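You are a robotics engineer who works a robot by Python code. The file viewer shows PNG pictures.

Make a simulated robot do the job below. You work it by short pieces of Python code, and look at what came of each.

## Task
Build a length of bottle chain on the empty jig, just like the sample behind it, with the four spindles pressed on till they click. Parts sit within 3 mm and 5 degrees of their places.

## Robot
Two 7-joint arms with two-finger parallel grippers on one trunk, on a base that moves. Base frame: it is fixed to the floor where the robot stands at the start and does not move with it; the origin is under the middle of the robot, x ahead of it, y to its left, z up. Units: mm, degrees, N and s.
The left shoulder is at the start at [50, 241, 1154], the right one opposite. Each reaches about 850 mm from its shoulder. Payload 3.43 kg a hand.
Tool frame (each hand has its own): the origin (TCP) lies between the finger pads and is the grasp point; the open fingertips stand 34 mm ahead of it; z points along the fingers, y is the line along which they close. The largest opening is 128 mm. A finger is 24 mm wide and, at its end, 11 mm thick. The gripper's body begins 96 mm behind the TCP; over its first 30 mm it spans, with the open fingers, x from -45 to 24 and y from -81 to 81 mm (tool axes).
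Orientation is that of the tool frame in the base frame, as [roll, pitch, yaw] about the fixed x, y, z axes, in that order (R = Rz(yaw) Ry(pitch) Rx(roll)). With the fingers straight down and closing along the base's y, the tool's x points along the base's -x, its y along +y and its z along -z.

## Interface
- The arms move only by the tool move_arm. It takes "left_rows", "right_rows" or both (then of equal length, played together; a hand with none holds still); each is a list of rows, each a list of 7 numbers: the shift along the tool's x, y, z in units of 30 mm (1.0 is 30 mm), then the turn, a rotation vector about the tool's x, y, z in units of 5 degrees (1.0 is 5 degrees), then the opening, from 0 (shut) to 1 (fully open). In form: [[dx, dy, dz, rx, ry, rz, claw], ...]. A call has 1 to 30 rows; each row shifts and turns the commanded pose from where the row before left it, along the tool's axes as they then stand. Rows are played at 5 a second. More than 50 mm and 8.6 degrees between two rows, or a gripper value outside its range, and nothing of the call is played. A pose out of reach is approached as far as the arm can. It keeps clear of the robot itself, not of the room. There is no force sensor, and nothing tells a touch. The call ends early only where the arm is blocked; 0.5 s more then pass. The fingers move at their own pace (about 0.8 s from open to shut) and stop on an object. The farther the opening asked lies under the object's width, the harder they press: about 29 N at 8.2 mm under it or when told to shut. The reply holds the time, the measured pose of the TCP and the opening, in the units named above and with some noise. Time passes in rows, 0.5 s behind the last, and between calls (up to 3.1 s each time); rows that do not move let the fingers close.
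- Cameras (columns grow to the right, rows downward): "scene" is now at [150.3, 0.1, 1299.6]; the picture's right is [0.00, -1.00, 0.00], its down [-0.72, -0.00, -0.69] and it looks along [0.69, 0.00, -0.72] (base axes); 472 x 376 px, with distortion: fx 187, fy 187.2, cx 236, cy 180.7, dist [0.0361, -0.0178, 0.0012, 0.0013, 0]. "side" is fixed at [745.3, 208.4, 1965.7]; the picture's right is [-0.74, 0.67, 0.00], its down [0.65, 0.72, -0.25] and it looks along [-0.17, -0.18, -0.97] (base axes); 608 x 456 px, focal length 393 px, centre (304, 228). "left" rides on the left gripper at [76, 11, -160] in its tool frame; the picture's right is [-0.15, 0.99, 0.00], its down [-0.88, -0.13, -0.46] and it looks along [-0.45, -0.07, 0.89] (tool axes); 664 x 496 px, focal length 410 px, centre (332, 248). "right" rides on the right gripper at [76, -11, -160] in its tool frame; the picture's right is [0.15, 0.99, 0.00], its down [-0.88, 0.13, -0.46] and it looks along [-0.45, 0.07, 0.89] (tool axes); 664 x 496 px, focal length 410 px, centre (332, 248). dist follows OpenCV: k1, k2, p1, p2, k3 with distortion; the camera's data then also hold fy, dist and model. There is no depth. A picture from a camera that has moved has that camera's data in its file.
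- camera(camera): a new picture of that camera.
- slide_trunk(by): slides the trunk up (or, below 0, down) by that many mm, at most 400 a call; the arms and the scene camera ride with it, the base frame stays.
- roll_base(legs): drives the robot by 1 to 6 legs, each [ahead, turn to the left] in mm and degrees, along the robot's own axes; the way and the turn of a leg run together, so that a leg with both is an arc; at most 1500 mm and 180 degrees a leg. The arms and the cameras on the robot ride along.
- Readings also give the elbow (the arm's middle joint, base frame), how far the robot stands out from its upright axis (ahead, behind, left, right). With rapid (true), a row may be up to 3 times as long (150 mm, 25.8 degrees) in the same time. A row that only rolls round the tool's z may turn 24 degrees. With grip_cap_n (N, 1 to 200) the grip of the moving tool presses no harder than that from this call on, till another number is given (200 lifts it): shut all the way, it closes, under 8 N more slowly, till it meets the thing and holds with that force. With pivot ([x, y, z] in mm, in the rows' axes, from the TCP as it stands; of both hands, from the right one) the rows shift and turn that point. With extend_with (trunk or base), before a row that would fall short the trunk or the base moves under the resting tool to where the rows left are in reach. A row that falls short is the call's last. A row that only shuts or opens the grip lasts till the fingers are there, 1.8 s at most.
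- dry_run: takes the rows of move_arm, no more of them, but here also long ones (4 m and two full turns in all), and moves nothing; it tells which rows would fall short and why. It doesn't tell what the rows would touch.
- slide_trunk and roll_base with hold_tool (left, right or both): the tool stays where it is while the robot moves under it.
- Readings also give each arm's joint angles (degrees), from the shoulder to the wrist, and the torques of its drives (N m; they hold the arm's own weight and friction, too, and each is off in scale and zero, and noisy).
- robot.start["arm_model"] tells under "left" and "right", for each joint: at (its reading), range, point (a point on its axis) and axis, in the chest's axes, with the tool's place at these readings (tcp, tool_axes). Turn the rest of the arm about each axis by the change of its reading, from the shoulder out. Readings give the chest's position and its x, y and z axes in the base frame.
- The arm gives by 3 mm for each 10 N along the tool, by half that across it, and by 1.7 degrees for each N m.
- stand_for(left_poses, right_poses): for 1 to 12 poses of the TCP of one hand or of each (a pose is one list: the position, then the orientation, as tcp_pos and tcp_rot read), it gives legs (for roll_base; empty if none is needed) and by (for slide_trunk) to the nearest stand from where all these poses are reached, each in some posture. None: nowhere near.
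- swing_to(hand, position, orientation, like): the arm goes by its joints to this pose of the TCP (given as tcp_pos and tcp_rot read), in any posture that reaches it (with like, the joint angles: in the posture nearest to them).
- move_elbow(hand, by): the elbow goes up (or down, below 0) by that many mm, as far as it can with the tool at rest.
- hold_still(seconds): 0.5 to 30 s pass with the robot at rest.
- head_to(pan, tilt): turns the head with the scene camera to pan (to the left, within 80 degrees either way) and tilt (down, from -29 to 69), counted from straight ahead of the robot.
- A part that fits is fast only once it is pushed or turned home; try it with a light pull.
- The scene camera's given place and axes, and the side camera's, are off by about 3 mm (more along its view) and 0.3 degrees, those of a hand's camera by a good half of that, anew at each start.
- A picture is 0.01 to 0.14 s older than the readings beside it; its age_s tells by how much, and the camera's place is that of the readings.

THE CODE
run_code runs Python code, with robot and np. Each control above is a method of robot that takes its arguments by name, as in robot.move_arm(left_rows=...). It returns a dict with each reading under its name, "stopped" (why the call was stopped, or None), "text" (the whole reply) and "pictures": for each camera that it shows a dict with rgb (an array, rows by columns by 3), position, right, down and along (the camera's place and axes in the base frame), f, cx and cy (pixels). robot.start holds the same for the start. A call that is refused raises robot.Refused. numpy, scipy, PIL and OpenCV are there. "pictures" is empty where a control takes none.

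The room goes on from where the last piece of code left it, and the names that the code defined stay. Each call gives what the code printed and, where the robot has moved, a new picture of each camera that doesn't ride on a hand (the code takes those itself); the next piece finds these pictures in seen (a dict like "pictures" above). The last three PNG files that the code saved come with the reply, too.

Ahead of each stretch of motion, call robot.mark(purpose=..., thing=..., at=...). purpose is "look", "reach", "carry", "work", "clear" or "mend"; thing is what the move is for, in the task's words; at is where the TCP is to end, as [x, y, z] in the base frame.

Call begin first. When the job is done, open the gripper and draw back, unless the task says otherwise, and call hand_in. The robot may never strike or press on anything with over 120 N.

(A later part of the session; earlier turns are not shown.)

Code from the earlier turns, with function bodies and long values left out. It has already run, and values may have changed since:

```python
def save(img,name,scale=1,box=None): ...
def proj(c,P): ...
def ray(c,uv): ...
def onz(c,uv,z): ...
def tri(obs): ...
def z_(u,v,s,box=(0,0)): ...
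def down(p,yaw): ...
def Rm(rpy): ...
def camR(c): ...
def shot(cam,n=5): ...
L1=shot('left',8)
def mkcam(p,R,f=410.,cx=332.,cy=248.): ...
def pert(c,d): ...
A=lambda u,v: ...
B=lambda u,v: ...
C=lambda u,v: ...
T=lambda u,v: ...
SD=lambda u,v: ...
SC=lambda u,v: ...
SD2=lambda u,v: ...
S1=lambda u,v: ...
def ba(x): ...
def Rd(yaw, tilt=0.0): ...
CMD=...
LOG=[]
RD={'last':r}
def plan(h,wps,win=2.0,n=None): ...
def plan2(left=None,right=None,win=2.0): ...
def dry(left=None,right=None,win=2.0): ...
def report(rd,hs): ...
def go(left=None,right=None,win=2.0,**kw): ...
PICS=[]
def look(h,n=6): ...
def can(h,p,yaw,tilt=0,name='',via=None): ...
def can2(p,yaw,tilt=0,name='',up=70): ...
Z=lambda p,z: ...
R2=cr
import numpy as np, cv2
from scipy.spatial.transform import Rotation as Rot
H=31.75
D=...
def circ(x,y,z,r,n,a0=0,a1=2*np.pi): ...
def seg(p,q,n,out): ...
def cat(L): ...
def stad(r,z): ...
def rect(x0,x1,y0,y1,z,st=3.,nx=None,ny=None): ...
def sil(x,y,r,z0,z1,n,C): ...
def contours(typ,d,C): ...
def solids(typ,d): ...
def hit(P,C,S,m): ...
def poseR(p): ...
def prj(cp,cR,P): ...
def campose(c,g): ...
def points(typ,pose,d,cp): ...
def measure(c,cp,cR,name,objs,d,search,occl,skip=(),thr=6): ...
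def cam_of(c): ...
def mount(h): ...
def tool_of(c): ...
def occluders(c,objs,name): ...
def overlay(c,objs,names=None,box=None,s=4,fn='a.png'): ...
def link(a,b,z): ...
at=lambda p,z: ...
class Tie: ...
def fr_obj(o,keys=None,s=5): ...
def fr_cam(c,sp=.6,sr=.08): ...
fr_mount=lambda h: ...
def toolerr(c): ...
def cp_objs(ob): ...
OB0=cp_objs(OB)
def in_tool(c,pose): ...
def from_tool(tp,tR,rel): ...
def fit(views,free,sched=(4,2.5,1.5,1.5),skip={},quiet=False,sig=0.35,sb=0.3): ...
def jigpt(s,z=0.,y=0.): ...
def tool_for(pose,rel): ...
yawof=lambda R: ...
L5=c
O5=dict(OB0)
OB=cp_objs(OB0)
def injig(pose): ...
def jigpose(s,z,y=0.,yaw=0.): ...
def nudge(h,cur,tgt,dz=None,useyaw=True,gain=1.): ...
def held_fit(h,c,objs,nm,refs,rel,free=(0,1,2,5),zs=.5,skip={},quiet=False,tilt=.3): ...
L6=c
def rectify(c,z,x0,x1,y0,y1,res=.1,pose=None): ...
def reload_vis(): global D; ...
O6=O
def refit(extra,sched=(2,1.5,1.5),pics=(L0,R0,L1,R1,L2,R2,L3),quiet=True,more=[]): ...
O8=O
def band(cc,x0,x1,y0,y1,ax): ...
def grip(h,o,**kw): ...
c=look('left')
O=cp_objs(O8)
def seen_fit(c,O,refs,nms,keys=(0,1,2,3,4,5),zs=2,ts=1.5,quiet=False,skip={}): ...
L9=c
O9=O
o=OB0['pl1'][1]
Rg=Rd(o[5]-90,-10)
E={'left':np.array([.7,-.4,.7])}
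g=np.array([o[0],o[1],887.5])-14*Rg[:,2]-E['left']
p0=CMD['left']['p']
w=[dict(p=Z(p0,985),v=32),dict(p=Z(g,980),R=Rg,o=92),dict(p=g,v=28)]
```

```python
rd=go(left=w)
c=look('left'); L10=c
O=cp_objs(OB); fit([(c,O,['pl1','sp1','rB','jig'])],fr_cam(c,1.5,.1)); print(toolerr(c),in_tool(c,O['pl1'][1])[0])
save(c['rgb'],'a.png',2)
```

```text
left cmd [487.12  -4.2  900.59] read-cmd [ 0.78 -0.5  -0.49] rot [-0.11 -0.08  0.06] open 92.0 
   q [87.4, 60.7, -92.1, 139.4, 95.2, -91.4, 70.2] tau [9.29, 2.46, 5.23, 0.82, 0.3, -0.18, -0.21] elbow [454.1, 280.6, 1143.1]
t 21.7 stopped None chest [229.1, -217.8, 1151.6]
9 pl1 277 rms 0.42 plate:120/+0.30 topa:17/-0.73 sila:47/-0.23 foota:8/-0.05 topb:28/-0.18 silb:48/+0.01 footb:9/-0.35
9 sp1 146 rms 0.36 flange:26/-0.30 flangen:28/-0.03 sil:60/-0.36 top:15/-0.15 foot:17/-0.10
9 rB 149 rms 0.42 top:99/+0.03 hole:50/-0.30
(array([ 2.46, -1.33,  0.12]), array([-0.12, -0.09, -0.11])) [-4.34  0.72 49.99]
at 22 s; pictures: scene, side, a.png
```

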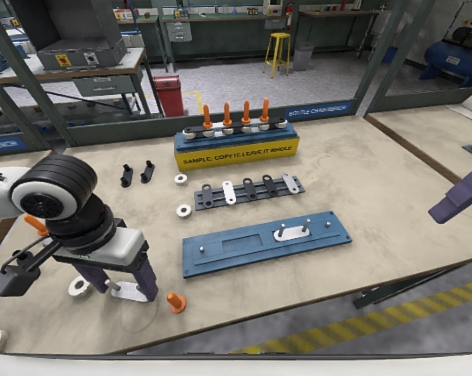

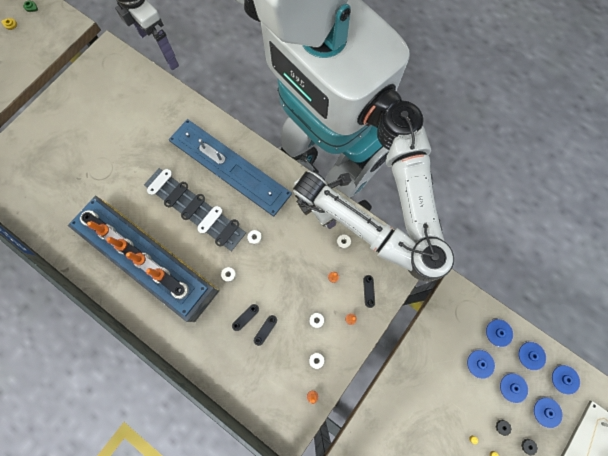

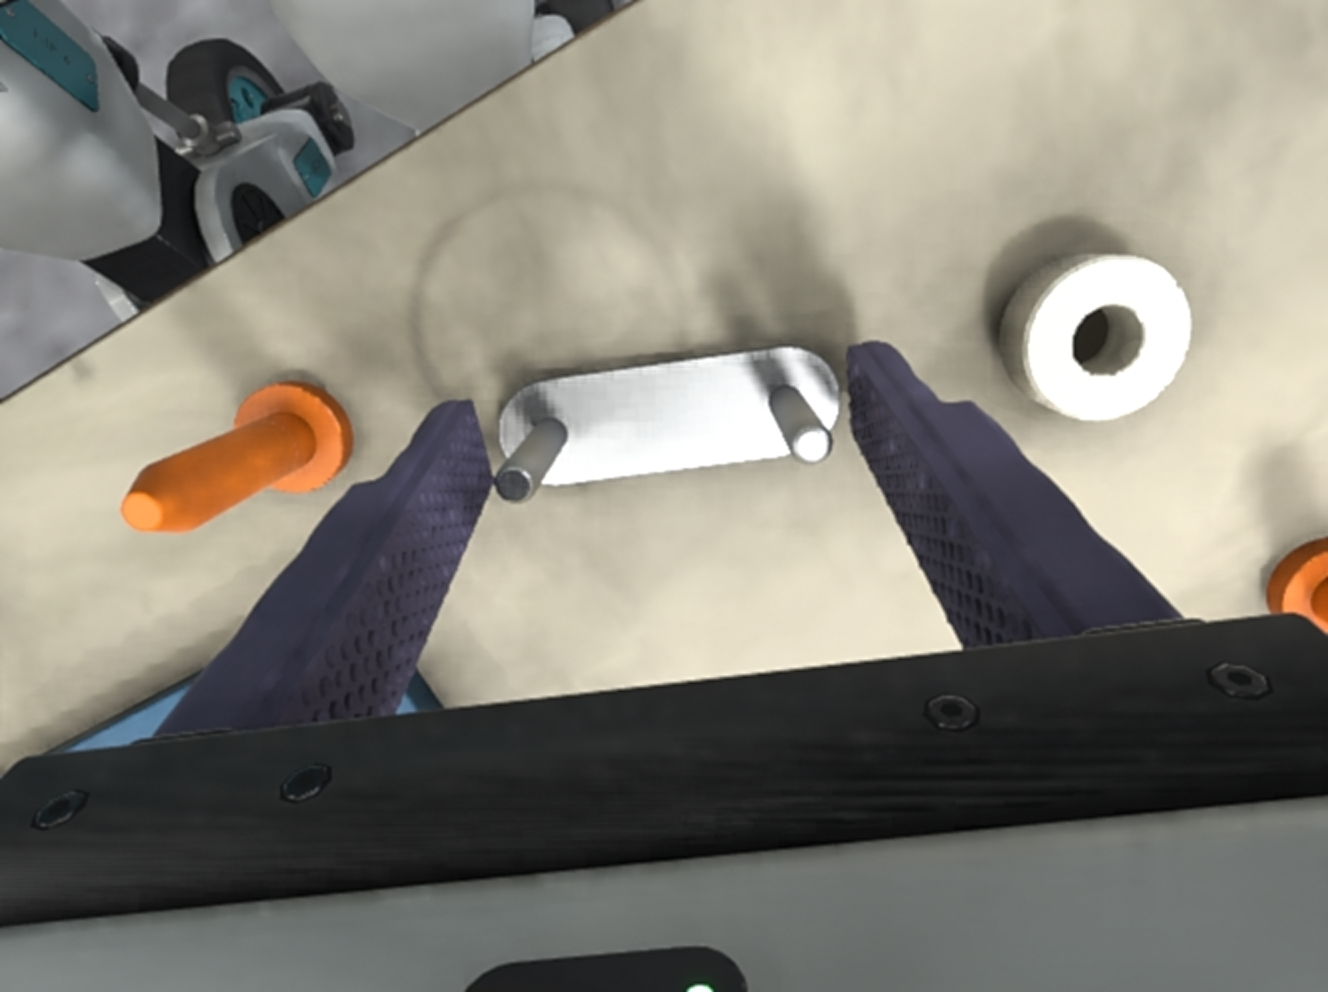

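```python
OBstart=OB0
grip('left',60)
c=look('left'); O=cp_objs(OB)
def grasp_fit(c,O,nm,refs,quiet=False,skip={}):
    c['d']=PICS[c['id']-1].get('d',np.zeros(6)).copy()*.5
    keys=(0,1) if O[nm][0] in('roller','spindle') else (0,1,5)
    fit([(c,O,refs+[nm])],fr_cam(c,1.2,.1)+fr_obj(O[nm],keys,3)+fr_obj(O[nm],(3,4),.2),quiet=quiet,skip=skip,sched=(5,3,2,1.5))
    r=in_tool(c,O[nm][1]); print('in tool',r[0],Rot.from_matrix(r[1]).as_euler('xyz',degrees=True),'tool err',*toolerr(c),'pose',O[nm][1]); return r
rel=grasp_fit(c,O,'pl1',['sp1','rB'])
def target_tool(h,pose,rel,Rcur=None):
    """tool pose that puts the held part at pose, by a pure turn about the vertical from the commanded orientation"""
    Rc=CMD[h]['R'] if Rcur is None else Rcur; a=(Rc@rel[1])[:,0]; dy=(pose[5]-np.degrees(np.arctan2(a[1],a[0]))+180)%360-180
    R=Rm([0,0,dy])@Rc; return pose[:3]-R@rel[0],R
p,Rg=target_tool('left',jigpose(63.5,21.5),rel); p=p-np.array([.8,-.5,.7]); print(p,yawof(Rg))
robot.mark(purpose='carry',thing='pin link',at=[float(p[0]),float(p[1]),float(p[2]-7.5)])
p0=CMD['left']['p']
w=[dict(p=Z(p0,985),v=32),dict(p=Z(p,975),R=Rg),dict(p=p+[0,0,12],v=25),dict(p=p,v=6)]
dry(left=w); print(plan('left',w)[1]['path'])
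```

```text
left cmd [487.12  -4.2  900.59] read-cmd [ 0.78 -0.5  -0.39] rot [-0.11 -0.08  0.06] open 72.0 
   q [87.4, 60.7, -92.1, 139.4, 95.2, -91.4, 70.2] tau [8.74, 1.75, 4.92, 0.71, 0.32, -0.09, -0.19] elbow [454.1, 280.6, 1143.1]
t 22.4 stopped None chest [229.1, -217.7, 1151.6]
10 sp1 157 rms 0.38 flange:28/-0.36 flangen:37/-0.18 sil:60/-0.42 top:15/-0.08 foot:17/-0.17
10 rB 149 rms 0.43 top:99/+0.06 hole:50/-0.54
10 pl1 213 rms 0.43 plate:92/+0.19 topa:18/-0.40 sila:45/-0.18 foota:7/+0.07 topb:20/-1.02 silb:24/-0.10 footb:7/-0.38
in tool [-4.81  0.64 50.09] [170.04   0.12  90.19] tool err [ 2.01 -1.13  0.31] [-0.12 -0.14 -0.09] pose [485.44  -4.16 850.72  -0.12   0.02  80.56]
[ 581.85 -235.38  921.68] 11.345623732368873
14 rows: every row is in reach
[[ 487.12   -4.2   908.6 ]
 [ 487.12   -4.2   931.86]
 [ 487.56   -5.27  962.28]
 [ 494.41  -22.    980.23]
 [ 509.27  -58.25  982.66]
 [ 526.3   -99.81  980.86]
 [ 543.33 -141.37  979.07]
 [ 560.36 -182.93  977.27]
 [ 574.97 -218.59  972.26]
 [ 581.51 -234.55  956.54]
 [ 581.85 -235.38  937.74]
 [ 581.85 -235.38  927.54]
 [ 581.85 -235.38  923.18]
 [ 581.85 -235.38  921.68]]
at 22 s; pictures: scene, side
```

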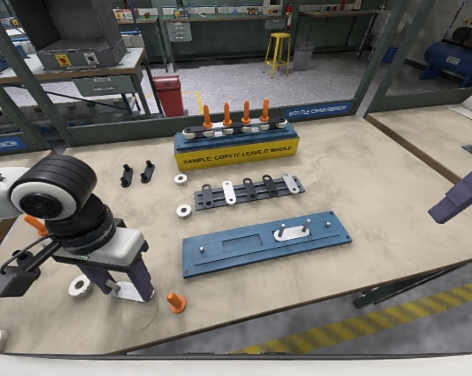

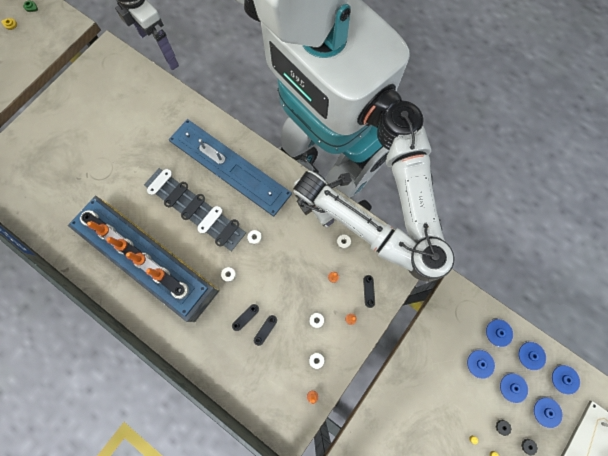

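```python
rd=go(left=w)
c=look('left'); O=cp_objs(OB); r1=held_fit('left',c,O,'pl1',['jig','pl2'],rel,zs=.25)
overlay(c,O,['jig','pl1','pl2'],box=(50,110,600,320))
```

```text
left cmd [ 581.85 -235.38  921.68] read-cmd [ 0.95 -0.02 -2.08] rot [-0.21  0.06 -0.31] open 72.0 
   q [92.5, 13.4, -93.4, 100.1, 101.8, -85.2, 97.6] tau [14.28, 2.47, 7.56, -0.41, 0.41, -0.1, -0.27] elbow [587.3, 70.1, 1168.6]
t 25.6 stopped None chest [230.3, -218.7, 1156.0]
11 jig 394 rms 0.51 base:197/-0.10 pocket-1:21/-0.59 seam:69/+0.06 screw:48/+0.06 pocket1:2/-0.09 jfoot1:9/-0.16 jtop1:28/+0.00 jsil1:20/-0.54
11 pl2 248 rms 0.28 plate:110/+0.12 sila:42/-0.23 foota:10/-0.00 topb:28/+0.18 silb:48/-0.07 footb:10/+0.00
11 pl1 229 rms 0.39 plate:92/-0.06 topa:27/+0.19 sila:45/-0.30 foota:8/-0.00 topb:24/+0.58 silb:24/+0.11 footb:9/-0.25
in jig [62.76 -0.79 19.46  0.2   0.16 -0.27] in tool [-4.72  0.59 49.93] tool err [ 1.7  -0.77 -1.51] [-0.3  -0.07 -0.29] d [ 1.19  0.14 -0.48  0.01 -0.02  0.  ]
at 26 s; pictures: scene, side, a.png
```

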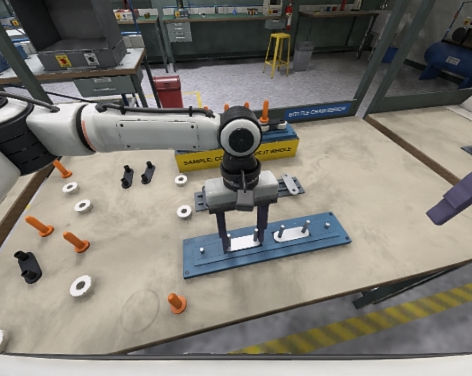

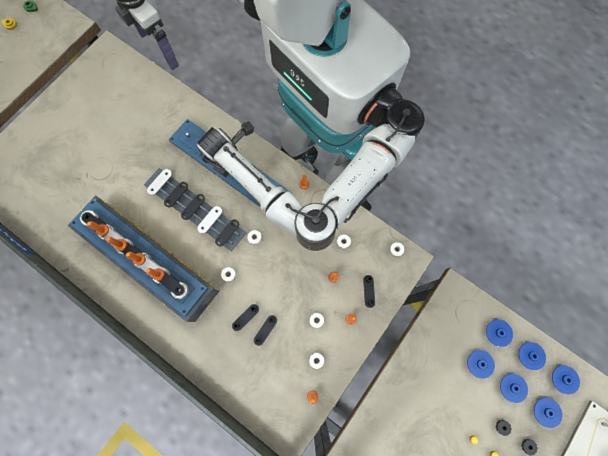

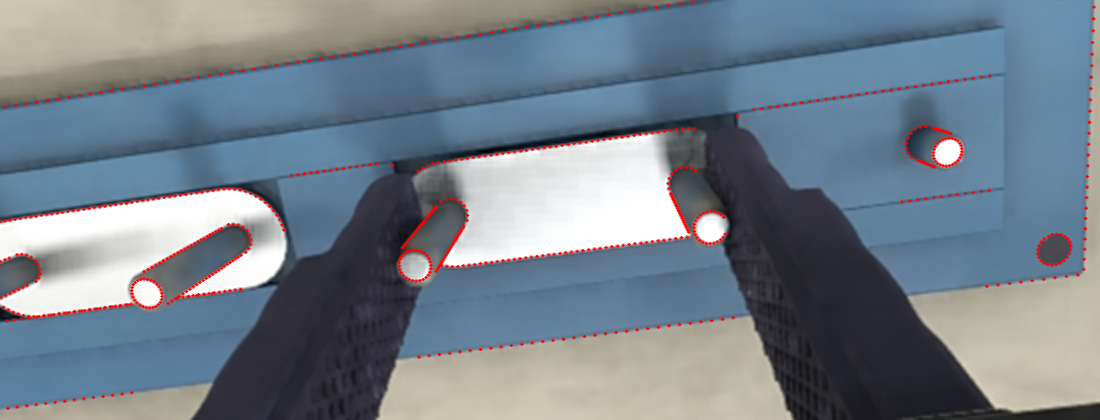

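```python
def jd(dx,dy,dz=0): return poseR(OB['jig'][1])@np.array([dx,dy,dz])
p0=CMD['left']['p']
rd=go(left=[dict(p=p0+jd(.15,.45,-.5),R=Rm([0,0,.15])@CMD['left']['R'],t=1),dict(p=p0+jd(.15,.45,-5.6),v=3)],win=0)
c=look('left'); O=cp_objs(OB); r2=held_fit('left',c,O,'pl1',['jig','pl2'],r1,zs=.25,quiet=True)
overlay(c,O,['jig','pl1','pl2'],box=(50,110,600,320))
```

```text
left cmd [ 581.38 -235.32  916.08] read-cmd [ 0.62  0.22 -0.98] rot [-0.12  0.08  0.12] open 72.0 
   q [92.0, 13.6, -93.8, 100.5, 101.3, -84.7, 98.2] tau [14.0, 1.29, 7.27, 0.11, 0.34, 0.02, -0.18] elbow [586.9, 70.0, 1167.0]
t 26.5 stopped None chest [230.4, -218.7, 1156.0]
in jig [63.78 -0.3  15.04  0.17  0.03  0.25] in tool [-4.69  0.62 49.78] tool err [ 1.49 -0.01 -0.48] [-0.19 -0.09  0.06] d [ 2.   -0.08 -0.07 -0.01 -0.14 -0.04]
at 27 s; pictures: scene, side, a.png
```

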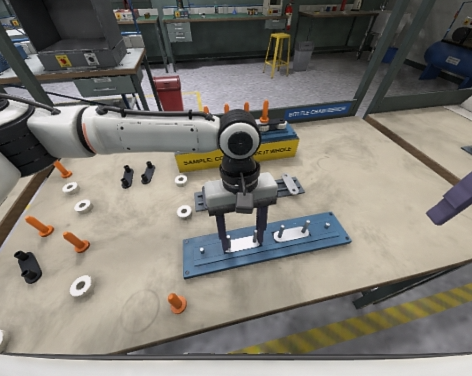

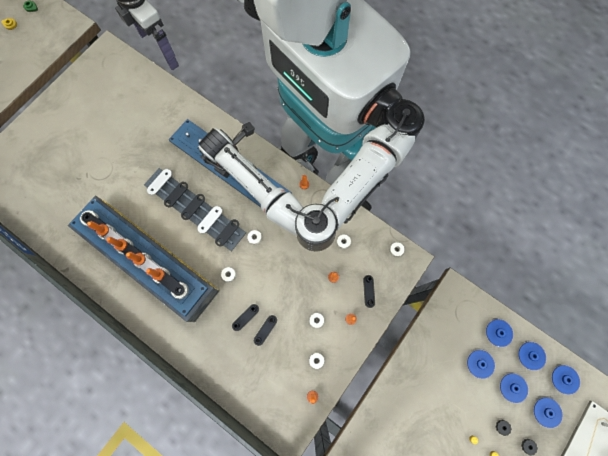

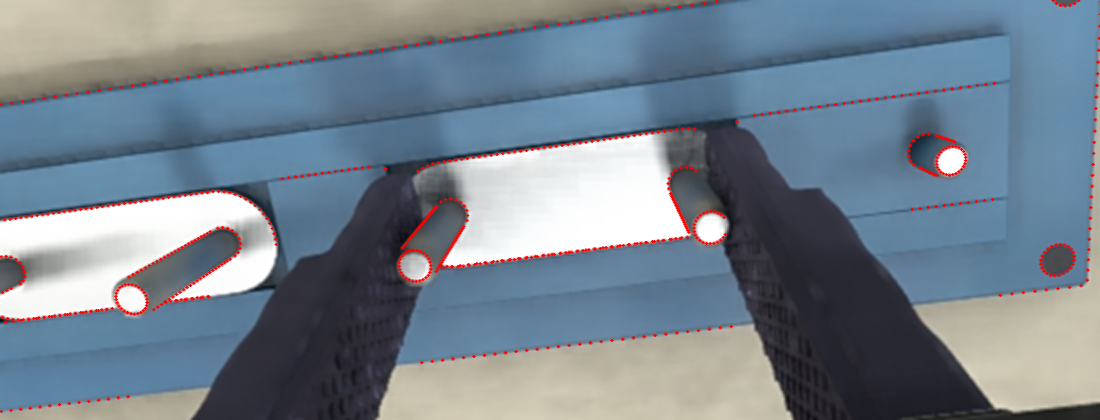

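```python
p0=CMD['left']['p']
rd=go(left=[dict(p=p0+jd(-.75,0,-.5),t=1)],win=0)
c=look('left'); O=cp_objs(OB); r3=held_fit('left',c,O,'pl1',['jig','pl2'],r2,zs=.25,quiet=True)
robot.mark(purpose='clear',thing='pin link',at=[581,-235,985])
grip('left',94)
c=look('left'); seen_fit(c,O,['jig'],['pl1','pl2']); L11=c; O11=O
overlay(c,O,['jig','pl1','pl2'],box=(20,110,600,320))
```

```text
left cmd [ 581.52 -236.06  915.58] read-cmd [ 0.08  0.06 -0.88] rot [-0.1  -0.02  0.12] open 72.0 
   q [92.0, 13.4, -93.8, 100.3, 101.2, -84.7, 98.2] tau [13.78, 1.34, 7.38, -0.38, 0.33, 0.05, -0.2] elbow [587.3, 75.2, 1166.8]
t 27.0 stopped None chest [230.3, -218.7, 1156.0]
in jig [62.89  0.02 14.53  0.25  0.09  0.23] in tool [-4.69  0.61 49.66] tool err [ 1.28 -0.14 -0.62] [-0.28  0.02  0.04] d [ 1.8   0.2  -0.14 -0.   -0.09  0.  ]
left cmd [ 581.52 -236.06  915.58] read-cmd [ 0.08 -0.04 -0.88] rot [-0.1  -0.02  0.12] open 94.1 
   q [92.0, 13.3, -93.8, 100.3, 101.2, -84.7, 98.2] tau [14.1, 2.11, 6.91, 0.12, 0.31, -0.06, -0.27] elbow [588.7, 72.2, 1168.8]
t 27.8 stopped None chest [230.3, -218.7, 1156.0]
14 jig 408 rms 0.57 base:188/+0.50 pocket-1:25/-1.03 seam:58/-0.32 screw:42/-0.08 pocket1:38/-0.50 jfoot1:9/-0.50 jtop1:28/-0.16 jsil1:20/-0.48
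14 pl1 292 rms 0.35 plate:125/+0.14 topa:28/+0.23 sila:48/-0.15 foota:7/+0.05 topb:28/+0.36 silb:48/-0.04 footb:8/-0.28
14 pl2 200 rms 0.28 plate:91/+0.06 sila:38/-0.24 foota:10/+0.15 topb:26/+0.24 silb:30/-0.04 footb:5/+0.09
pl1 in jig [62.7   0.27 13.91  0.07  0.06  0.22]
pl2 in jig [-64.52  -0.14  13.55   0.11  -0.07   0.26]
sig [0.07 0.12 0.3  0.14 0.13 0.09] tool err [ 1.07 -0.6  -0.9 ] [-0.24  0.02  0.01]
at 28 s; pictures: scene, side, a.png
```

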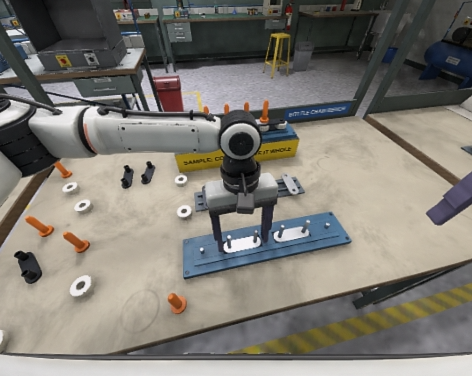

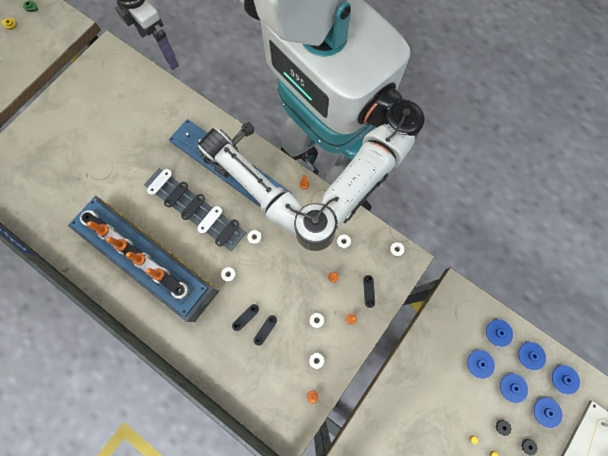

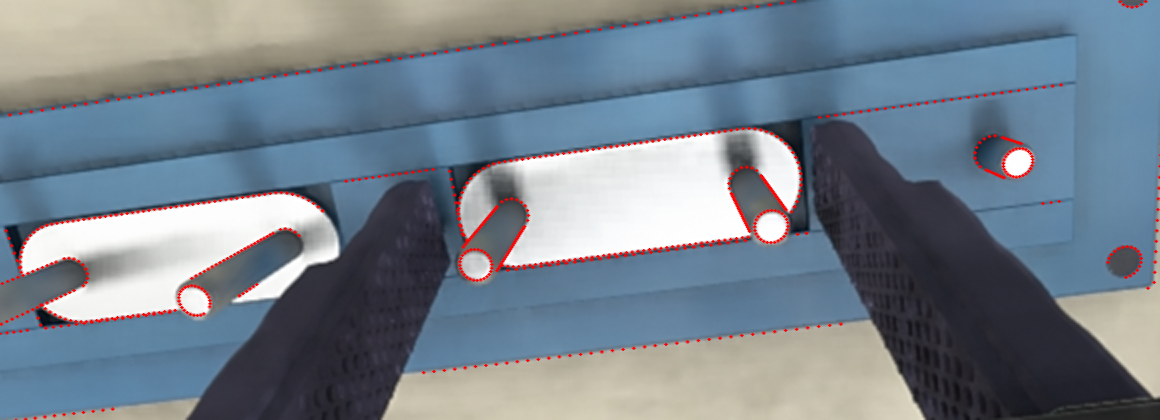

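```python
src=open('vis.py').read()
src=src.replace("""np.isin(tag,['basen','baseb','raise','pocket-1','pocket1'])&(np.abs(fd)<.15))""","""np.isin(tag,['base','basen','baseb','raise','pocket-1','pocket1'])&(np.abs(fd)<.2))""")
open('vis.py','w').write(src); reload_vis()
OJ=cp_objs(OB0); OJ['pl1']=('pin',O11['pl1'][1].copy()); OJ['pl2']=('pin',O9['pl2'][1].copy())
OJ9=dict(OJ); OJ9['pl1']=OB0['pl1']
O10=dict(OB0); O10['pl2']=OJ['pl2']
for k in ('pl1','pl2'): OJ[k][1][3:5]=0; OJ[k][1][2]=OB['jig'][1][2]+13.8
more=fr_obj(OJ['pl1'])+fr_obj(OJ['pl2'])+[(Tie([OJ['pl1'][1],OJ['pl2'][1]]),2,2)]
refit([(L5,O5,['jig']),(L6,O6,['jig']),(L9,OJ9,['jig','pl2']),(L11,OJ,['jig','pl1','pl2']),(L10,O10,['pl1','sp1','rB'])],more=more,sched=(2.5,2,1.5,1.5))
print(injig(OJ['pl1'][1]),injig(OJ['pl2'][1]))
fit([(L11,OJ,['jig','pl1','pl2']),(L9,OJ9,['jig','pl2'])],fr_cam(L11,.8,.08)+fr_cam(L9,.8,.08),sched=(1.5,))
OB=cp_objs(OB0); OB['pl1']=('pin',OJ['pl1'][1].copy()); OB['pl2']=('pin',OJ['pl2'][1].copy())
for k in ('bl1','bl2','bl3'): print(OB[k][1])
```

```text
{'t': 4.29, 'pw': 14.46, 'pww': 14.55, 'pr': 4.51, 'ph': 52.68, 'ptr': 3.47, 'br': 7.6, 'bi': 4.87, 'bh': 27.43, 'rr': 19.86, 'ri': 8.26, 'rh': 16.73, 'kr': 8.25, 'wr': 4.4, 'fr': 14.87, 'fh': 6.95, 'sr': 7.7, 'sh': 68.99, 'str': 3.72, 'jb': 12.85, 'jr': 18.2, 'jph': 33.86, 'jw': 44.66, 'jl': 204.52, 'scr': 4.49, 'scx': 195.86, 'scy': 36.0, 'sch': 13.58, 'rw': 26.88, 'rl': 179.62, 'pkw': 15.28, 'pkl': 47.05, 'smw': 15.19}
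{'left': array([ 1.23, -0.6 , -0.13,  0.13, -0.16, -0.06]), 'right': array([-1.07,  0.91,  0.25, -0.13,  0.  , -0.06])}
s0 [ 0.56 -0.64  0.19  0.06  0.05 -0.04]; s1 [-0.34 -0.24 -0.03  0.04 -0.03 -0.01]; s2 [-0.24 -0.01  0.1   0.02 -0.07  0.02]; s3 [-0.17  0.28  0.59 -0.06  0.   -0.09]; 0 [-0.38  0.08 -0.44  0.01  0.08 -0.03]; 1 [ 0.24  0.18 -0.49 -0.01  0.03  0.08]; 2 [ 0.41  0.95 -0.39 -0.06 -0.03 -0.03]; 4 [ 0.24 -0.32 -0.01  0.01 -0.03  0.05]; 5 [-0.37  0.39 -1.14 -0.03 -0.03 -0.04]; 8 [-0.27 -0.95  1.6   0.01  0.01  0.02]; 14 [ 1.08  0.07 -0.39 -0.04  0.02 -0.  ]; 9 [-0.71  0.28  0.45  0.04 -0.03  0.03]; [ 591.06 -298.35  850.73    0.      0.    101.14]
[62.79  0.02 14.18  0.    0.    0.28] [-64.15  -0.43  14.18   0.     0.     0.26]
14 jig 301 rms 0.40 base:87/-0.06 pocket-1:22/-0.52 seam:56/-0.01 screw:40/+0.03 pocket1:39/-0.82 jfoot1:9/-0.22 jtop1:28/-0.14 jsil1:20/-0.43
14 pl1 291 rms 0.32 plate:125/+0.05 topa:28/+0.28 sila:47/-0.08 foota:7/+0.14 topb:28/+0.39 silb:48/+0.01 footb:8/-0.24
14 pl2 194 rms 0.28 plate:91/+0.03 sila:37/-0.08 foota:10/+0.15 topb:24/+0.28 silb:28/-0.06 footb:4/+0.19
8 jig 277 rms 0.25 base:79/-0.05 raise:38/-0.13 screw:24/-0.09 pocket-1:17/+0.04 seam:46/+0.05 jfoot-1:8/-0.04 jtop-1:28/-0.29 jsil-1:10/-0.46 pocket1:27/+0.14
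8 pl2 294 rms 0.30 plate:127/+0.02 topa:28/+0.20 sila:48/-0.05 foota:7/+0.14 topb:28/+0.13 silb:48/+0.15 footb:8/+0.17
[540.32 255.1  850.73   0.     0.    49.36]
[843.73  76.39 850.73   0.     0.     2.64]
[825.44 139.2  850.73   0.     0.    14.29]
at 28 s; pictures: none, as the robot has not moved
```

```python
ZT=OB['jig'][1][2]
o=OB['bl1'][1]; Rg=Rd(o[5]-90); g=np.array([o[0],o[1],ZT+43.0])-np.array([1.2,-.6,.3]); print(g)
robot.mark(purpose='reach',thing='bush link',at=[float(v) for v in g])
p0=CMD['left']['p']
w=[dict(p=Z(p0,988),v=32),dict(p=Z(g,975),R=Rg,o=99),dict(p=g,v=28)]
t=dry(left=w)
if 'every row' in t['text']:
    rd=go(left=w)
    c=look('left'); O=cp_objs(OB); fit([(c,O,['bl1','sp2','sp3','rA','rB'])],fr_cam(c,1.5,.1)); print(toolerr(c),in_tool(c,O['bl1'][1])[0]); L12=c; O12=O
    save(c['rgb'],'a.png',2)
```

```text
[539.12 255.7  893.43]
18 rows: every row is in reach
left cmd [539.12 255.7  893.43] read-cmd [ 1.18 -2.5  -3.23] rot [-0.14 -0.01  0.04] open 99.2 
   q [88.1, 100.0, -93.5, 117.9, 88.0, -85.2, -21.9] tau [4.71, 2.41, 6.59, 0.64, 0.06, 0.0, -0.17] elbow [248.0, 330.5, 1155.4]
t 31.8 stopped None chest [230.1, -220.0, 1153.5]
15 bl1 242 rms 0.53 plate:58/+0.00 plateb:59/-0.05 topa:36/-0.95 sila:20/-0.42 foota:10/-0.29 topb:36/-0.98 silb:14/-0.56 footb:9/-0.28
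15 sp3 16 rms 0.38 flange:8/-0.44 flangen:8/+0.14
15 rA 105 rms 0.49 top:57/-0.26 hole:48/-0.41
(array([ 1.7 , -3.01, -0.39]), array([-0.26,  0.02,  0.07])) [ 2.06  1.66 42.3 ]
at 32 s; pictures: scene, side, a.png
```

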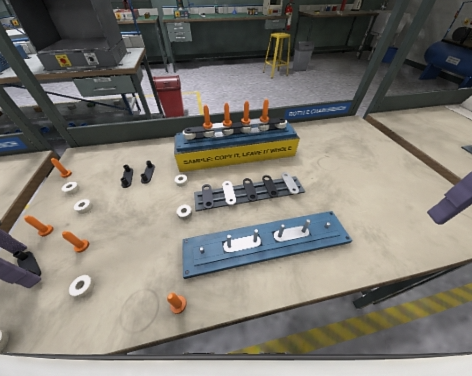

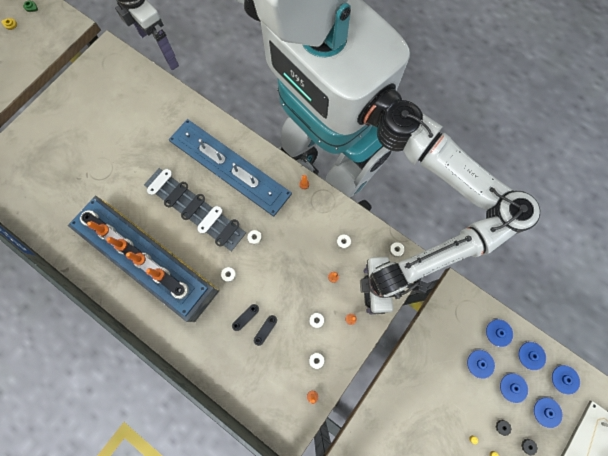

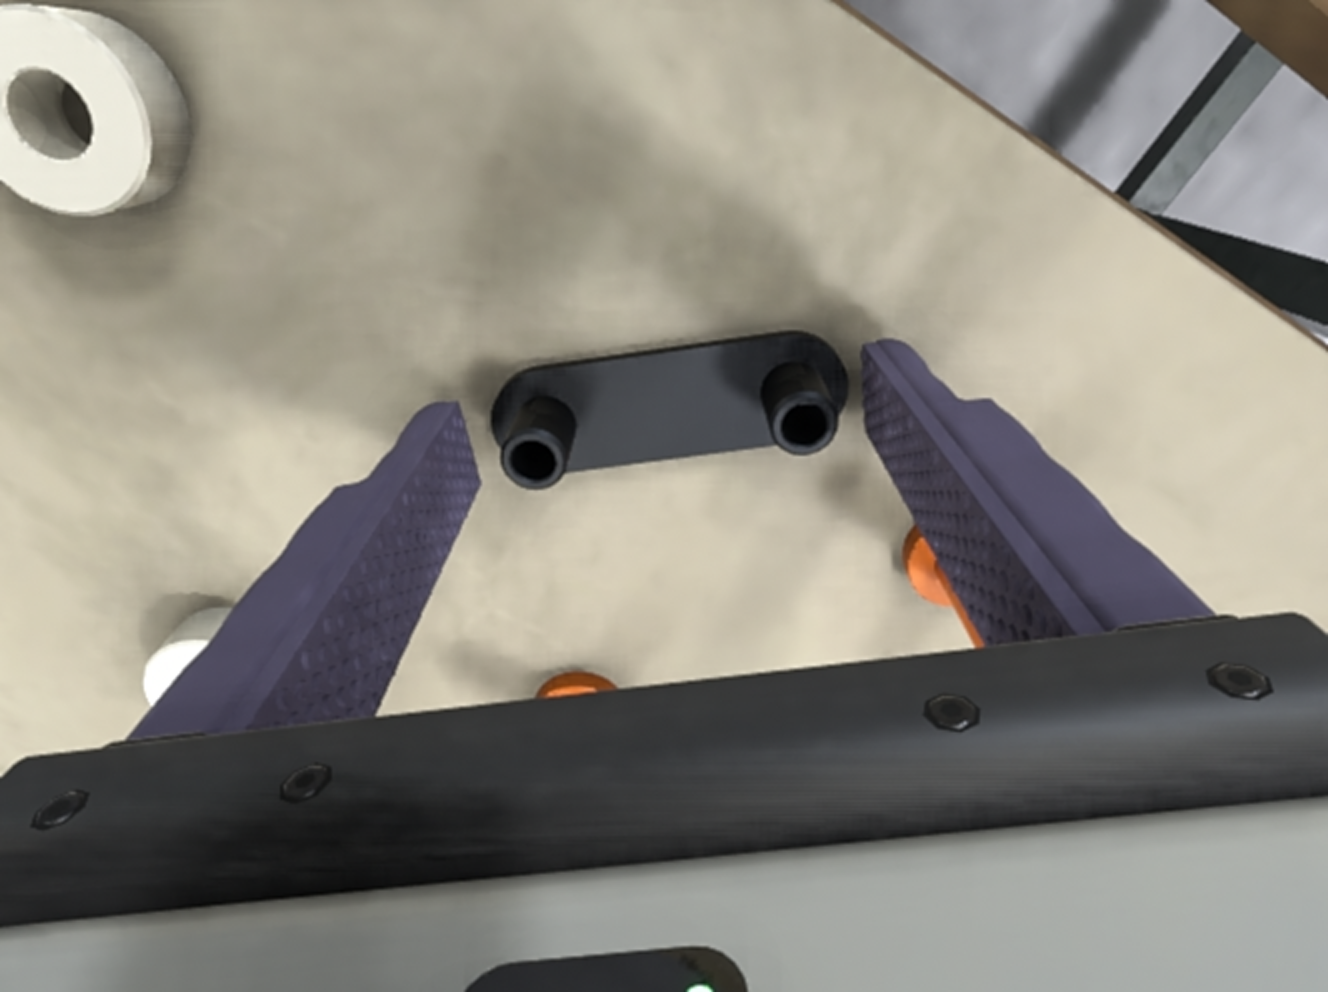

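```python
O12=dict(OB0); O12['pl1']=OJ['pl1']; O12['pl2']=OJ['pl2']
EXTRA=[(L5,O5,['jig']),(L6,O6,['jig']),(L9,OJ9,['jig','pl2']),(L11,OJ,['jig','pl1','pl2']),(L10,O10,['pl1','sp1','rB']),(L12,O12,['bl1','rA','sp3'])]
refit(EXTRA,more=more,sched=(2,1.5))
fit([(L12,O12,['bl1','rA','sp3'])],fr_cam(L12,.8,.08),sched=(1.5,))
for k in OB0:
    if k not in('pl1','pl2'): OB[k][1][:]=OB0[k][1]
for k in('pl1','pl2'): OB[k][1][:]=OJ[k][1]
grip('left',66)
c=look('left'); O=cp_objs(OB); rel=grasp_fit(c,O,'bl1',['rA','sp3'])
overlay(c,O,['bl1'])
```

```text
{'t': 4.4, 'pw': 14.45, 'pww': 14.56, 'pr': 4.51, 'ph': 52.81, 'ptr': 3.47, 'br': 7.71, 'bi': 5.13, 'bh': 27.45, 'rr': 19.89, 'ri': 8.31, 'rh': 16.81, 'kr': 8.26, 'wr': 4.4, 'fr': 14.88, 'fh': 7.02, 'sr': 7.71, 'sh': 69.04, 'str': 3.68, 'jb': 13.02, 'jr': 18.39, 'jph': 34.05, 'jw': 44.66, 'jl': 204.54, 'scr': 4.49, 'scx': 195.89, 'scy': 36.01, 'sch': 13.75, 'rw': 26.88, 'rl': 179.65, 'pkw': 15.28, 'pkl': 47.06, 'smw': 15.19}
{'left': array([ 1.22, -0.39, -0.23,  0.13, -0.16, -0.06]), 'right': array([-1.2 ,  0.99,  0.22, -0.13,  0.01, -0.06])}
s0 [ 0.71 -0.72  0.25  0.06  0.05 -0.04]; s1 [-0.3  -0.26 -0.07  0.04 -0.03 -0.01]; s2 [-0.19 -0.07  0.22  0.01 -0.07  0.03]; s3 [-0.2   0.31  0.6  -0.06  0.   -0.09]; 0 [-0.36  0.06 -0.24  0.02  0.07 -0.02]; 1 [ 0.21  0.2  -0.47 -0.01  0.03  0.08]; 2 [ 0.42  0.91 -0.17 -0.06 -0.03 -0.02]; 4 [ 0.2  -0.38  0.12  0.01 -0.03  0.06]; 5 [-0.4   0.33 -1.05 -0.03 -0.03 -0.04]; 8 [-0.3  -1.    1.71  0.01  0.    0.02]; 14 [ 1.01  0.01 -0.28 -0.04  0.02  0.  ]; 9 [-0.67  0.18  0.57  0.05 -0.02  0.03]; 15 [-0.12  0.59 -1.18 -0.01  0.01 -0.04]; [ 591.2  -298.42  850.55    0.      0.    101.14]
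15 bl1 243 rms 0.32 plate:58/+0.05 plateb:59/-0.06 topa:36/-0.44 sila:20/-0.22 foota:11/-0.16 topb:36/-0.46 silb:14/-0.24 footb:9/-0.10
15 rA 103 rms 0.44 top:56/-0.25 hole:47/-0.31
15 sp3 16 rms 0.31 flange:8/-0.23 flangen:8/+0.13
left cmd [539.12 255.7  893.43] read-cmd [ 1.08 -2.4  -3.13] rot [-0.14 -0.01  0.04] open 78.9 
   q [88.2, 100.0, -93.5, 117.9, 88.0, -85.2, -22.0] tau [4.52, 1.86, 6.31, 0.74, -0.01, 0.0, -0.19] elbow [248.0, 330.5, 1155.4]
t 32.6 stopped None chest [230.1, -220.1, 1153.5]
16 rA 105 rms 0.46 top:56/-0.26 hole:49/-0.36
16 bl1 217 rms 0.30 plate:36/-0.18 plateb:56/-0.04 topa:36/-0.25 sila:21/-0.28 foota:9/+0.03 topb:36/-0.32 silb:14/-0.10 footb:9/-0.07
in tool [ 1.7   0.49 42.51] [-179.89    0.25   90.11] tool err [ 1.85 -2.74 -0.37] [-0.29  0.02  0.03] pose [539.97 254.23 850.55  -0.06  -0.01  49.29]
at 33 s; pictures: scene, side, a.png
```

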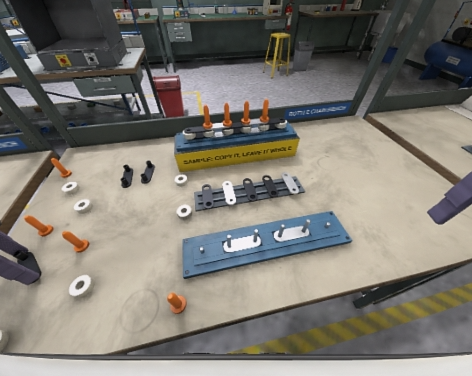

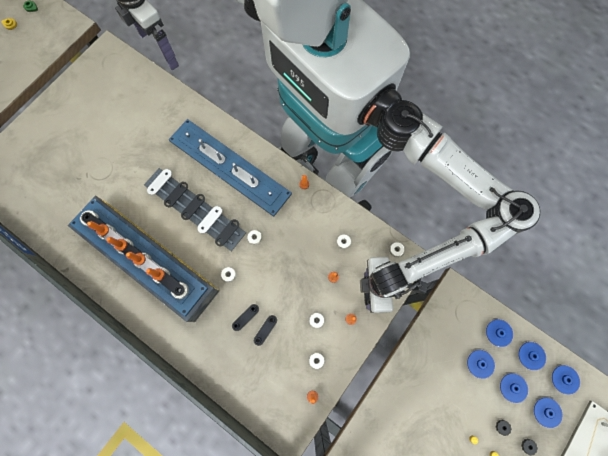

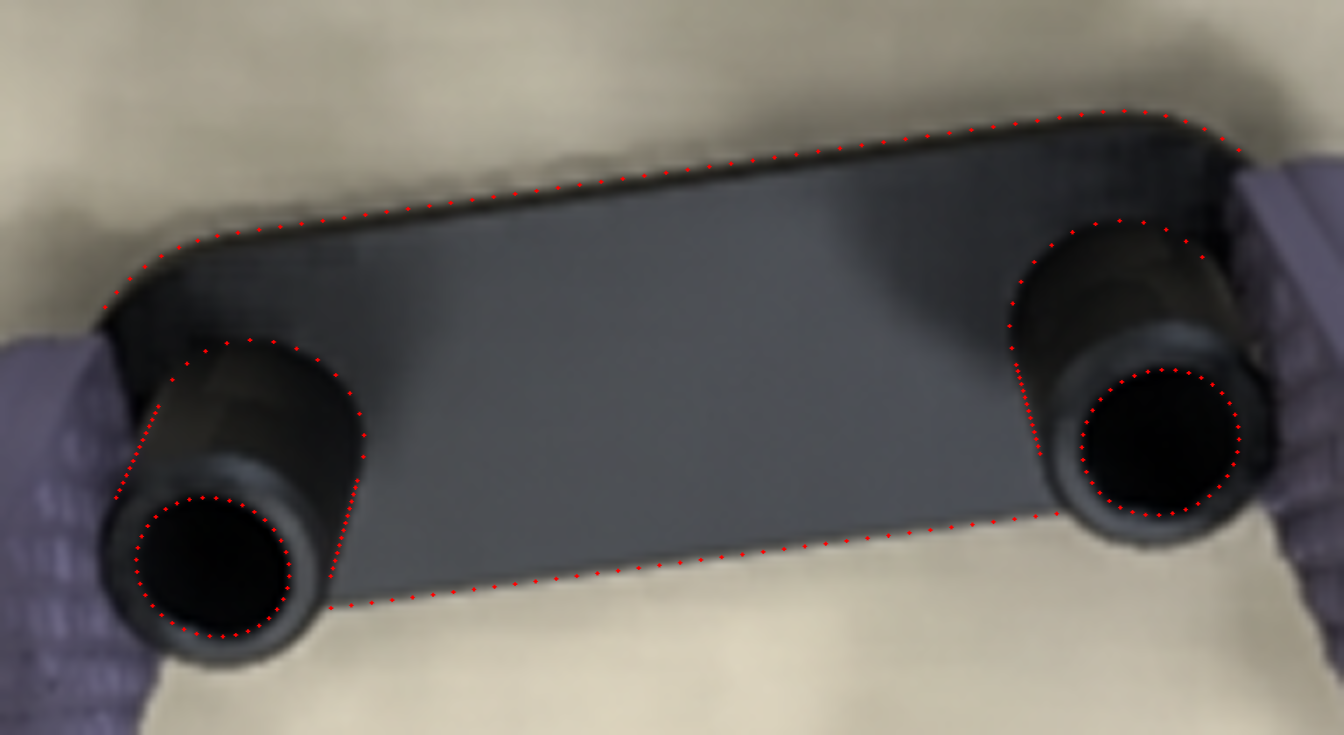

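```python
def pinpos(i,O=None,top=True):
    O=O or OB
    if i in(0,5): return jigpt((5-2*i)*H,D['jph'])
    o=O['pl1' if i<3 else 'pl2'][1]; return o[:3]+poseR(o)@np.array([H if i in(1,3) else -H,0,D['ph']])
def span(a,b,z):
    p=link(b,a,0); p[2]=OB['jig'][1][2]+z; return p
tg=span(pinpos(2),pinpos(3),14.3+D['ph']+4.5); print(injig(tg))
p,Rg=target_tool('left',tg,rel); p=p-np.array([1.2,-.4,0]); print(p,yawof(Rg))
robot.mark(purpose='carry',thing='bush link',at=[float(p[0]),float(p[1]),float(p[2]-53)])
p0=CMD['left']['p']
w=[dict(p=Z(p0,1000),v=35),dict(p=Z(p,995),R=Rg),dict(p=p+[0,0,10],v=20),dict(p=p,v=6)]
t=dry(left=w)
if 'every row' in t['text']:
    rd=go(left=w)
    c=look('left'); O=cp_objs(OB); r1=held_fit('left',c,O,'bl1',['jig','pl1','pl2'],rel,zs=.25)
    overlay(c,O,['jig','pl1','pl2','bl1'],box=(100,100,560,320))
```

```text
[-0.67 -0.2  71.61  0.    0.    0.14]
[ 592.09 -298.79  964.67] 11.388132196559884
20 rows: every row is in reach
left cmd [ 592.09 -298.79  964.67] read-cmd [-0.09  0.09  1.33] rot [-0.12  0.08  0.11] open 78.9 
   q [99.0, 0.7, -90.3, 93.3, 99.0, -89.2, 104.7] tau [13.56, 2.82, 7.06, -0.6, -0.02, 0.02, -0.2] elbow [586.8, 2.5, 1201.5]
t 37.2 stopped None chest [230.2, -220.1, 1153.3]
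17 jig 453 rms 0.26 base:95/+0.09 screw:85/+0.10 pocket-1:9/+0.09 seam:125/+0.00 jfoot-1:10/+0.03 jtop-1:28/-0.28 jsil-1:20/-0.29 pocket1:24/-0.22 jfoot1:9/-0.04 jtop1:28/-0.06 jsil1:20/-0.39
17 pl1 191 rms 0.27 plate:95/+0.04 sila:2/+0.36 foota:9/+0.17 topb:28/-0.02 silb:47/+0.03 footb:10/-0.04
17 pl2 185 rms 0.25 plate:87/+0.09 topa:28/-0.08 sila:48/-0.02 foota:10/+0.26 silb:4/-0.16 footb:8/+0.07
17 bl1 205 rms 0.59 plate:36/-0.95 plateb:55/-0.49 topa:36/-0.50 sila:18/+0.05 foota:6/+0.09 topb:36/-0.56 silb:14/+0.03 footb:4/-0.09
in jig [-1.02 -0.03 73.47 -0.09 -0.1  -0.02] in tool [ 1.36  0.52 42.32] tool err [ 0.82 -0.75  1.67] [-0.18  0.06 -0.19] d [ 1.18  0.63 -0.63 -0.05 -0.14  0.33]
at 37 s; pictures: scene, side, a.png
```

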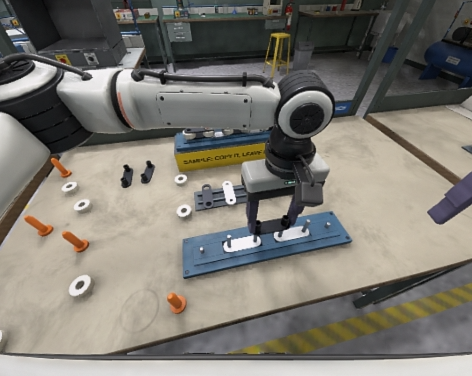

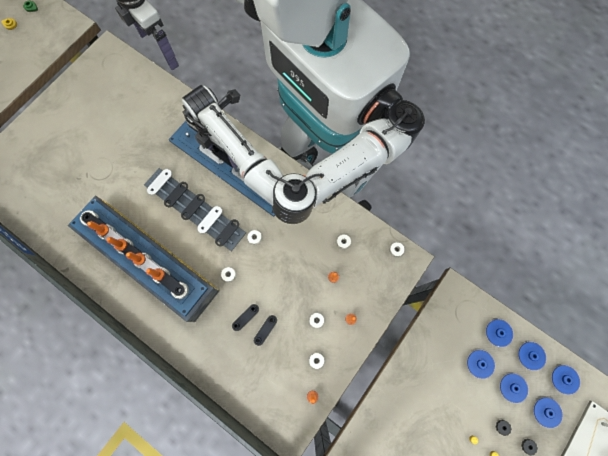

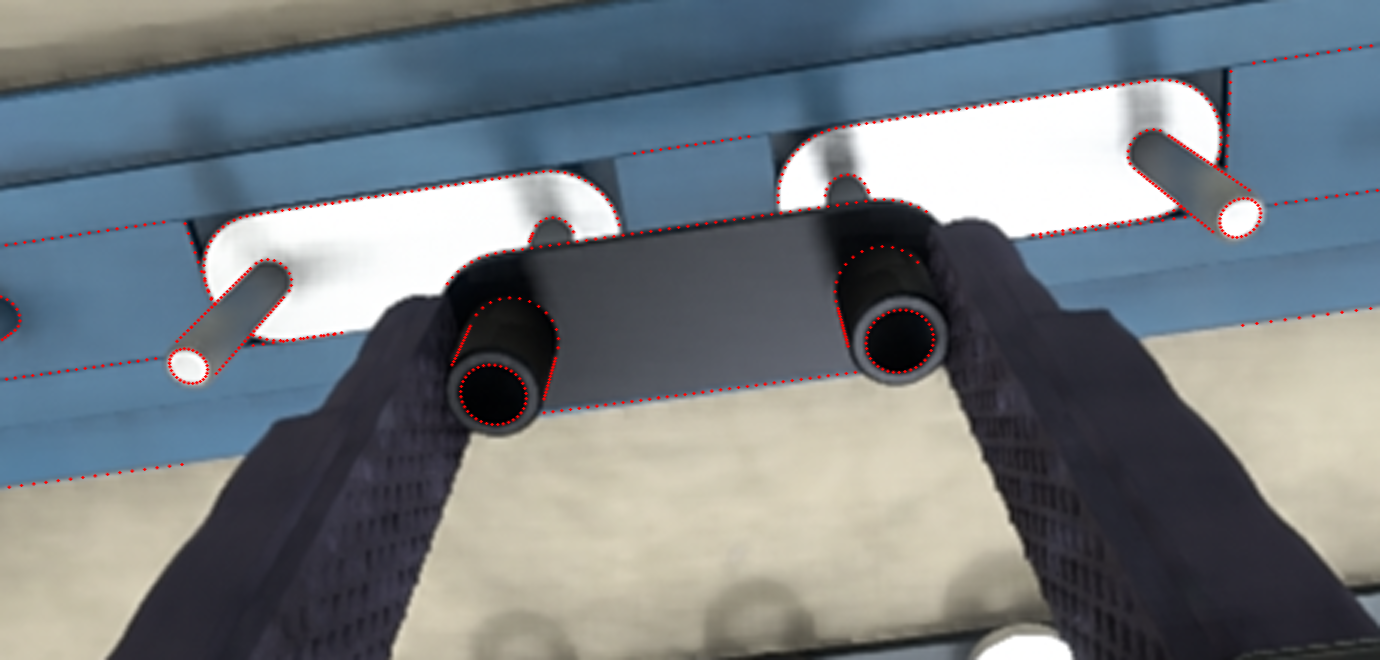

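```python
p0=CMD['left']['p']
rd=go(left=[dict(p=p0+jd(0.05,-.4,-3),t=1),dict(p=p0+jd(0.05,-.4,-12),v=4.5)],win=0)
c=look('left'); O=cp_objs(OB); r2=held_fit('left',c,O,'bl1',['jig','pl1','pl2'],r1,zs=.5)
overlay(c,O,['jig','pl1','pl2','bl1'],box=(100,100,560,320))
```

```text
left cmd [ 592.48 -298.66  952.67] read-cmd [-0.98 -1.34  2.63] rot [-0.   -0.    0.01] open 78.9 
   q [97.9, 0.5, -91.2, 93.3, 97.9, -88.4, 104.8] tau [13.34, 2.1, 7.35, -1.15, 0.16, 0.1, -0.25] elbow [589.0, 3.9, 1195.5]
t 38.0 stopped None chest [230.2, -220.0, 1153.3]
18 jig 443 rms 0.26 base:106/-0.03 screw:72/+0.10 pocket-1:10/-0.13 seam:125/-0.05 jfoot-1:10/-0.02 jtop-1:28/-0.26 jsil-1:18/-0.43 pocket1:19/-0.00 jfoot1:9/+0.04 jtop1:28/-0.17 jsil1:18/-0.22
18 pl1 177 rms 0.41 plate:85/-0.21 foota:6/-0.68 topb:28/+0.02 silb:48/-0.06 footb:10/-0.06
18 pl2 169 rms 0.27 plate:77/-0.15 topa:28/-0.13 sila:48/-0.03 foota:10/+0.23 footb:6/-0.26
18 bl1 202 rms 0.43 plate:36/+0.11 plateb:52/-0.19 topa:36/-0.56 sila:18/-0.03 foota:6/+0.08 topb:36/-0.59 silb:14/-0.09 footb:4/-0.07
in jig [-1.17  0.34 62.9  -0.08 -0.13  0.33] in tool [ 1.6   0.54 42.03] tool err [ 0.25 -1.09  2.81] [-0.13 -0.06  0.15] d [ 1.73  1.09  0.21 -0.01  0.05 -0.1 ]
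at 38 s; pictures: scene, side, a.png
```

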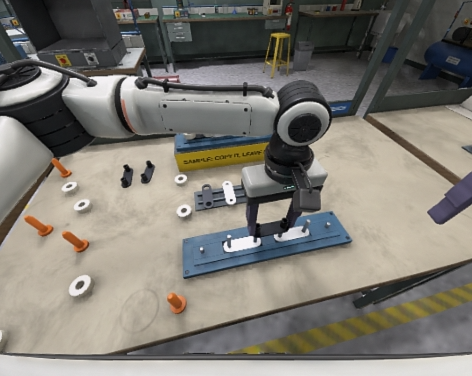

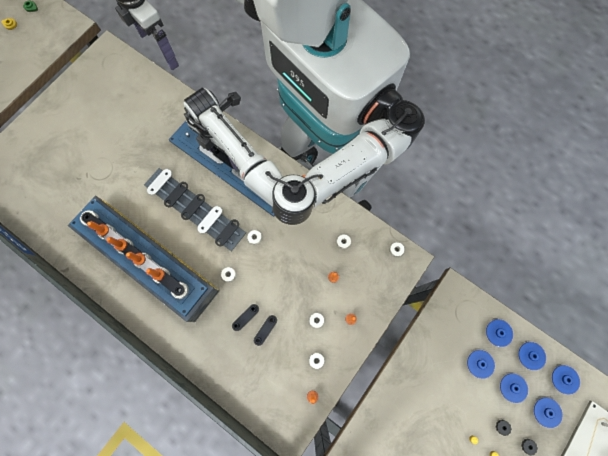

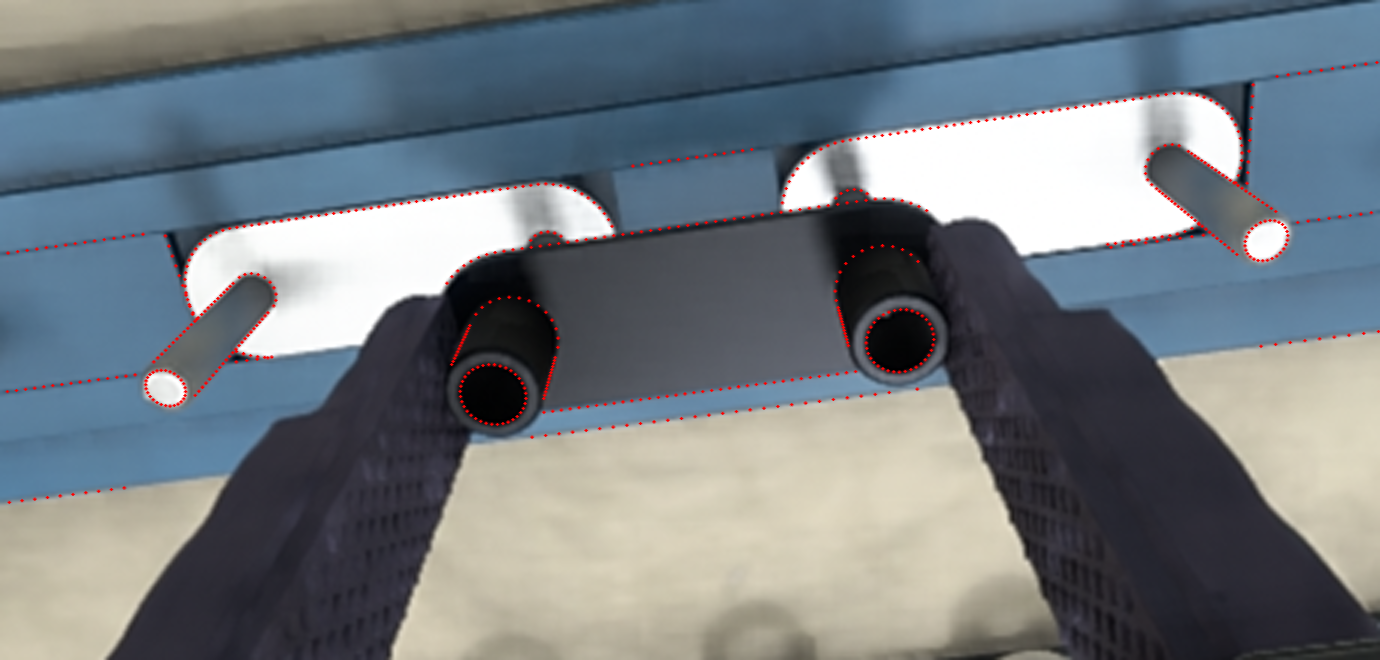

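```python
p0=CMD['left']['p']
rd=go(left=[dict(p=p0+jd(0.3,-.4,-38),v=13),dict(p=p0+jd(0.3,-.4,-43.3),v=5)],win=1)
c=look('left'); O=cp_objs(OB); r3=held_fit('left',c,O,'bl1',['jig','pl1','pl2'],r2,zs=.5)
overlay(c,O,['jig','pl1','pl2','bl1'],box=(100,100,560,320))
```

```text
left cmd [ 592.81 -298.29  909.37] read-cmd [-0.81 -0.41  1.33] rot [-0.2  -0.04  0.01] open 78.9 
   q [94.8, 0.6, -96.3, 94.2, 94.3, -83.2, 105.3] tau [12.82, 1.64, 5.74, -0.77, 0.07, -0.05, -0.23] elbow [590.5, 0.9, 1175.1]
t 39.5 stopped None chest [229.3, -218.9, 1154.4]
19 jig 340 rms 0.35 base:76/-0.08 raise:33/+0.14 screw:24/+0.23 pocket-1:12/-0.32 seam:102/+0.10 jfoot-1:10/+0.21 jtop-1:28/-0.24 jsil-1:17/-0.29 pocket1:18/+0.20 jfoot1:9/+0.22 jsil1:11/-0.54
19 pl1 199 rms 0.61 plate:67/-0.27 topa:28/+0.30 sila:20/-0.69 topb:28/+0.17 silb:46/-0.34 footb:10/-0.19
19 pl2 196 rms 0.54 plate:62/-0.33 topa:27/-0.06 sila:48/-0.22 foota:10/+0.10 topb:28/+0.36 silb:21/+0.06
19 bl1 149 rms 0.54 plate:36/-0.37 plateb:56/-0.39 topa:8/-0.71 sila:17/+0.08 foota:6/+0.30 topb:8/-0.75 silb:14/-0.25 footb:4/-0.09
in jig [-0.27  0.23 18.51 -0.06  0.05  0.46] in tool [ 1.64  0.59 42.06] tool err [-0.05 -0.52  1.75] [-0.24  0.01  0.15] d [-0.1   0.48  0.19  0.12 -0.11 -0.01]
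at 39 s; pictures: scene, side, a.png
```

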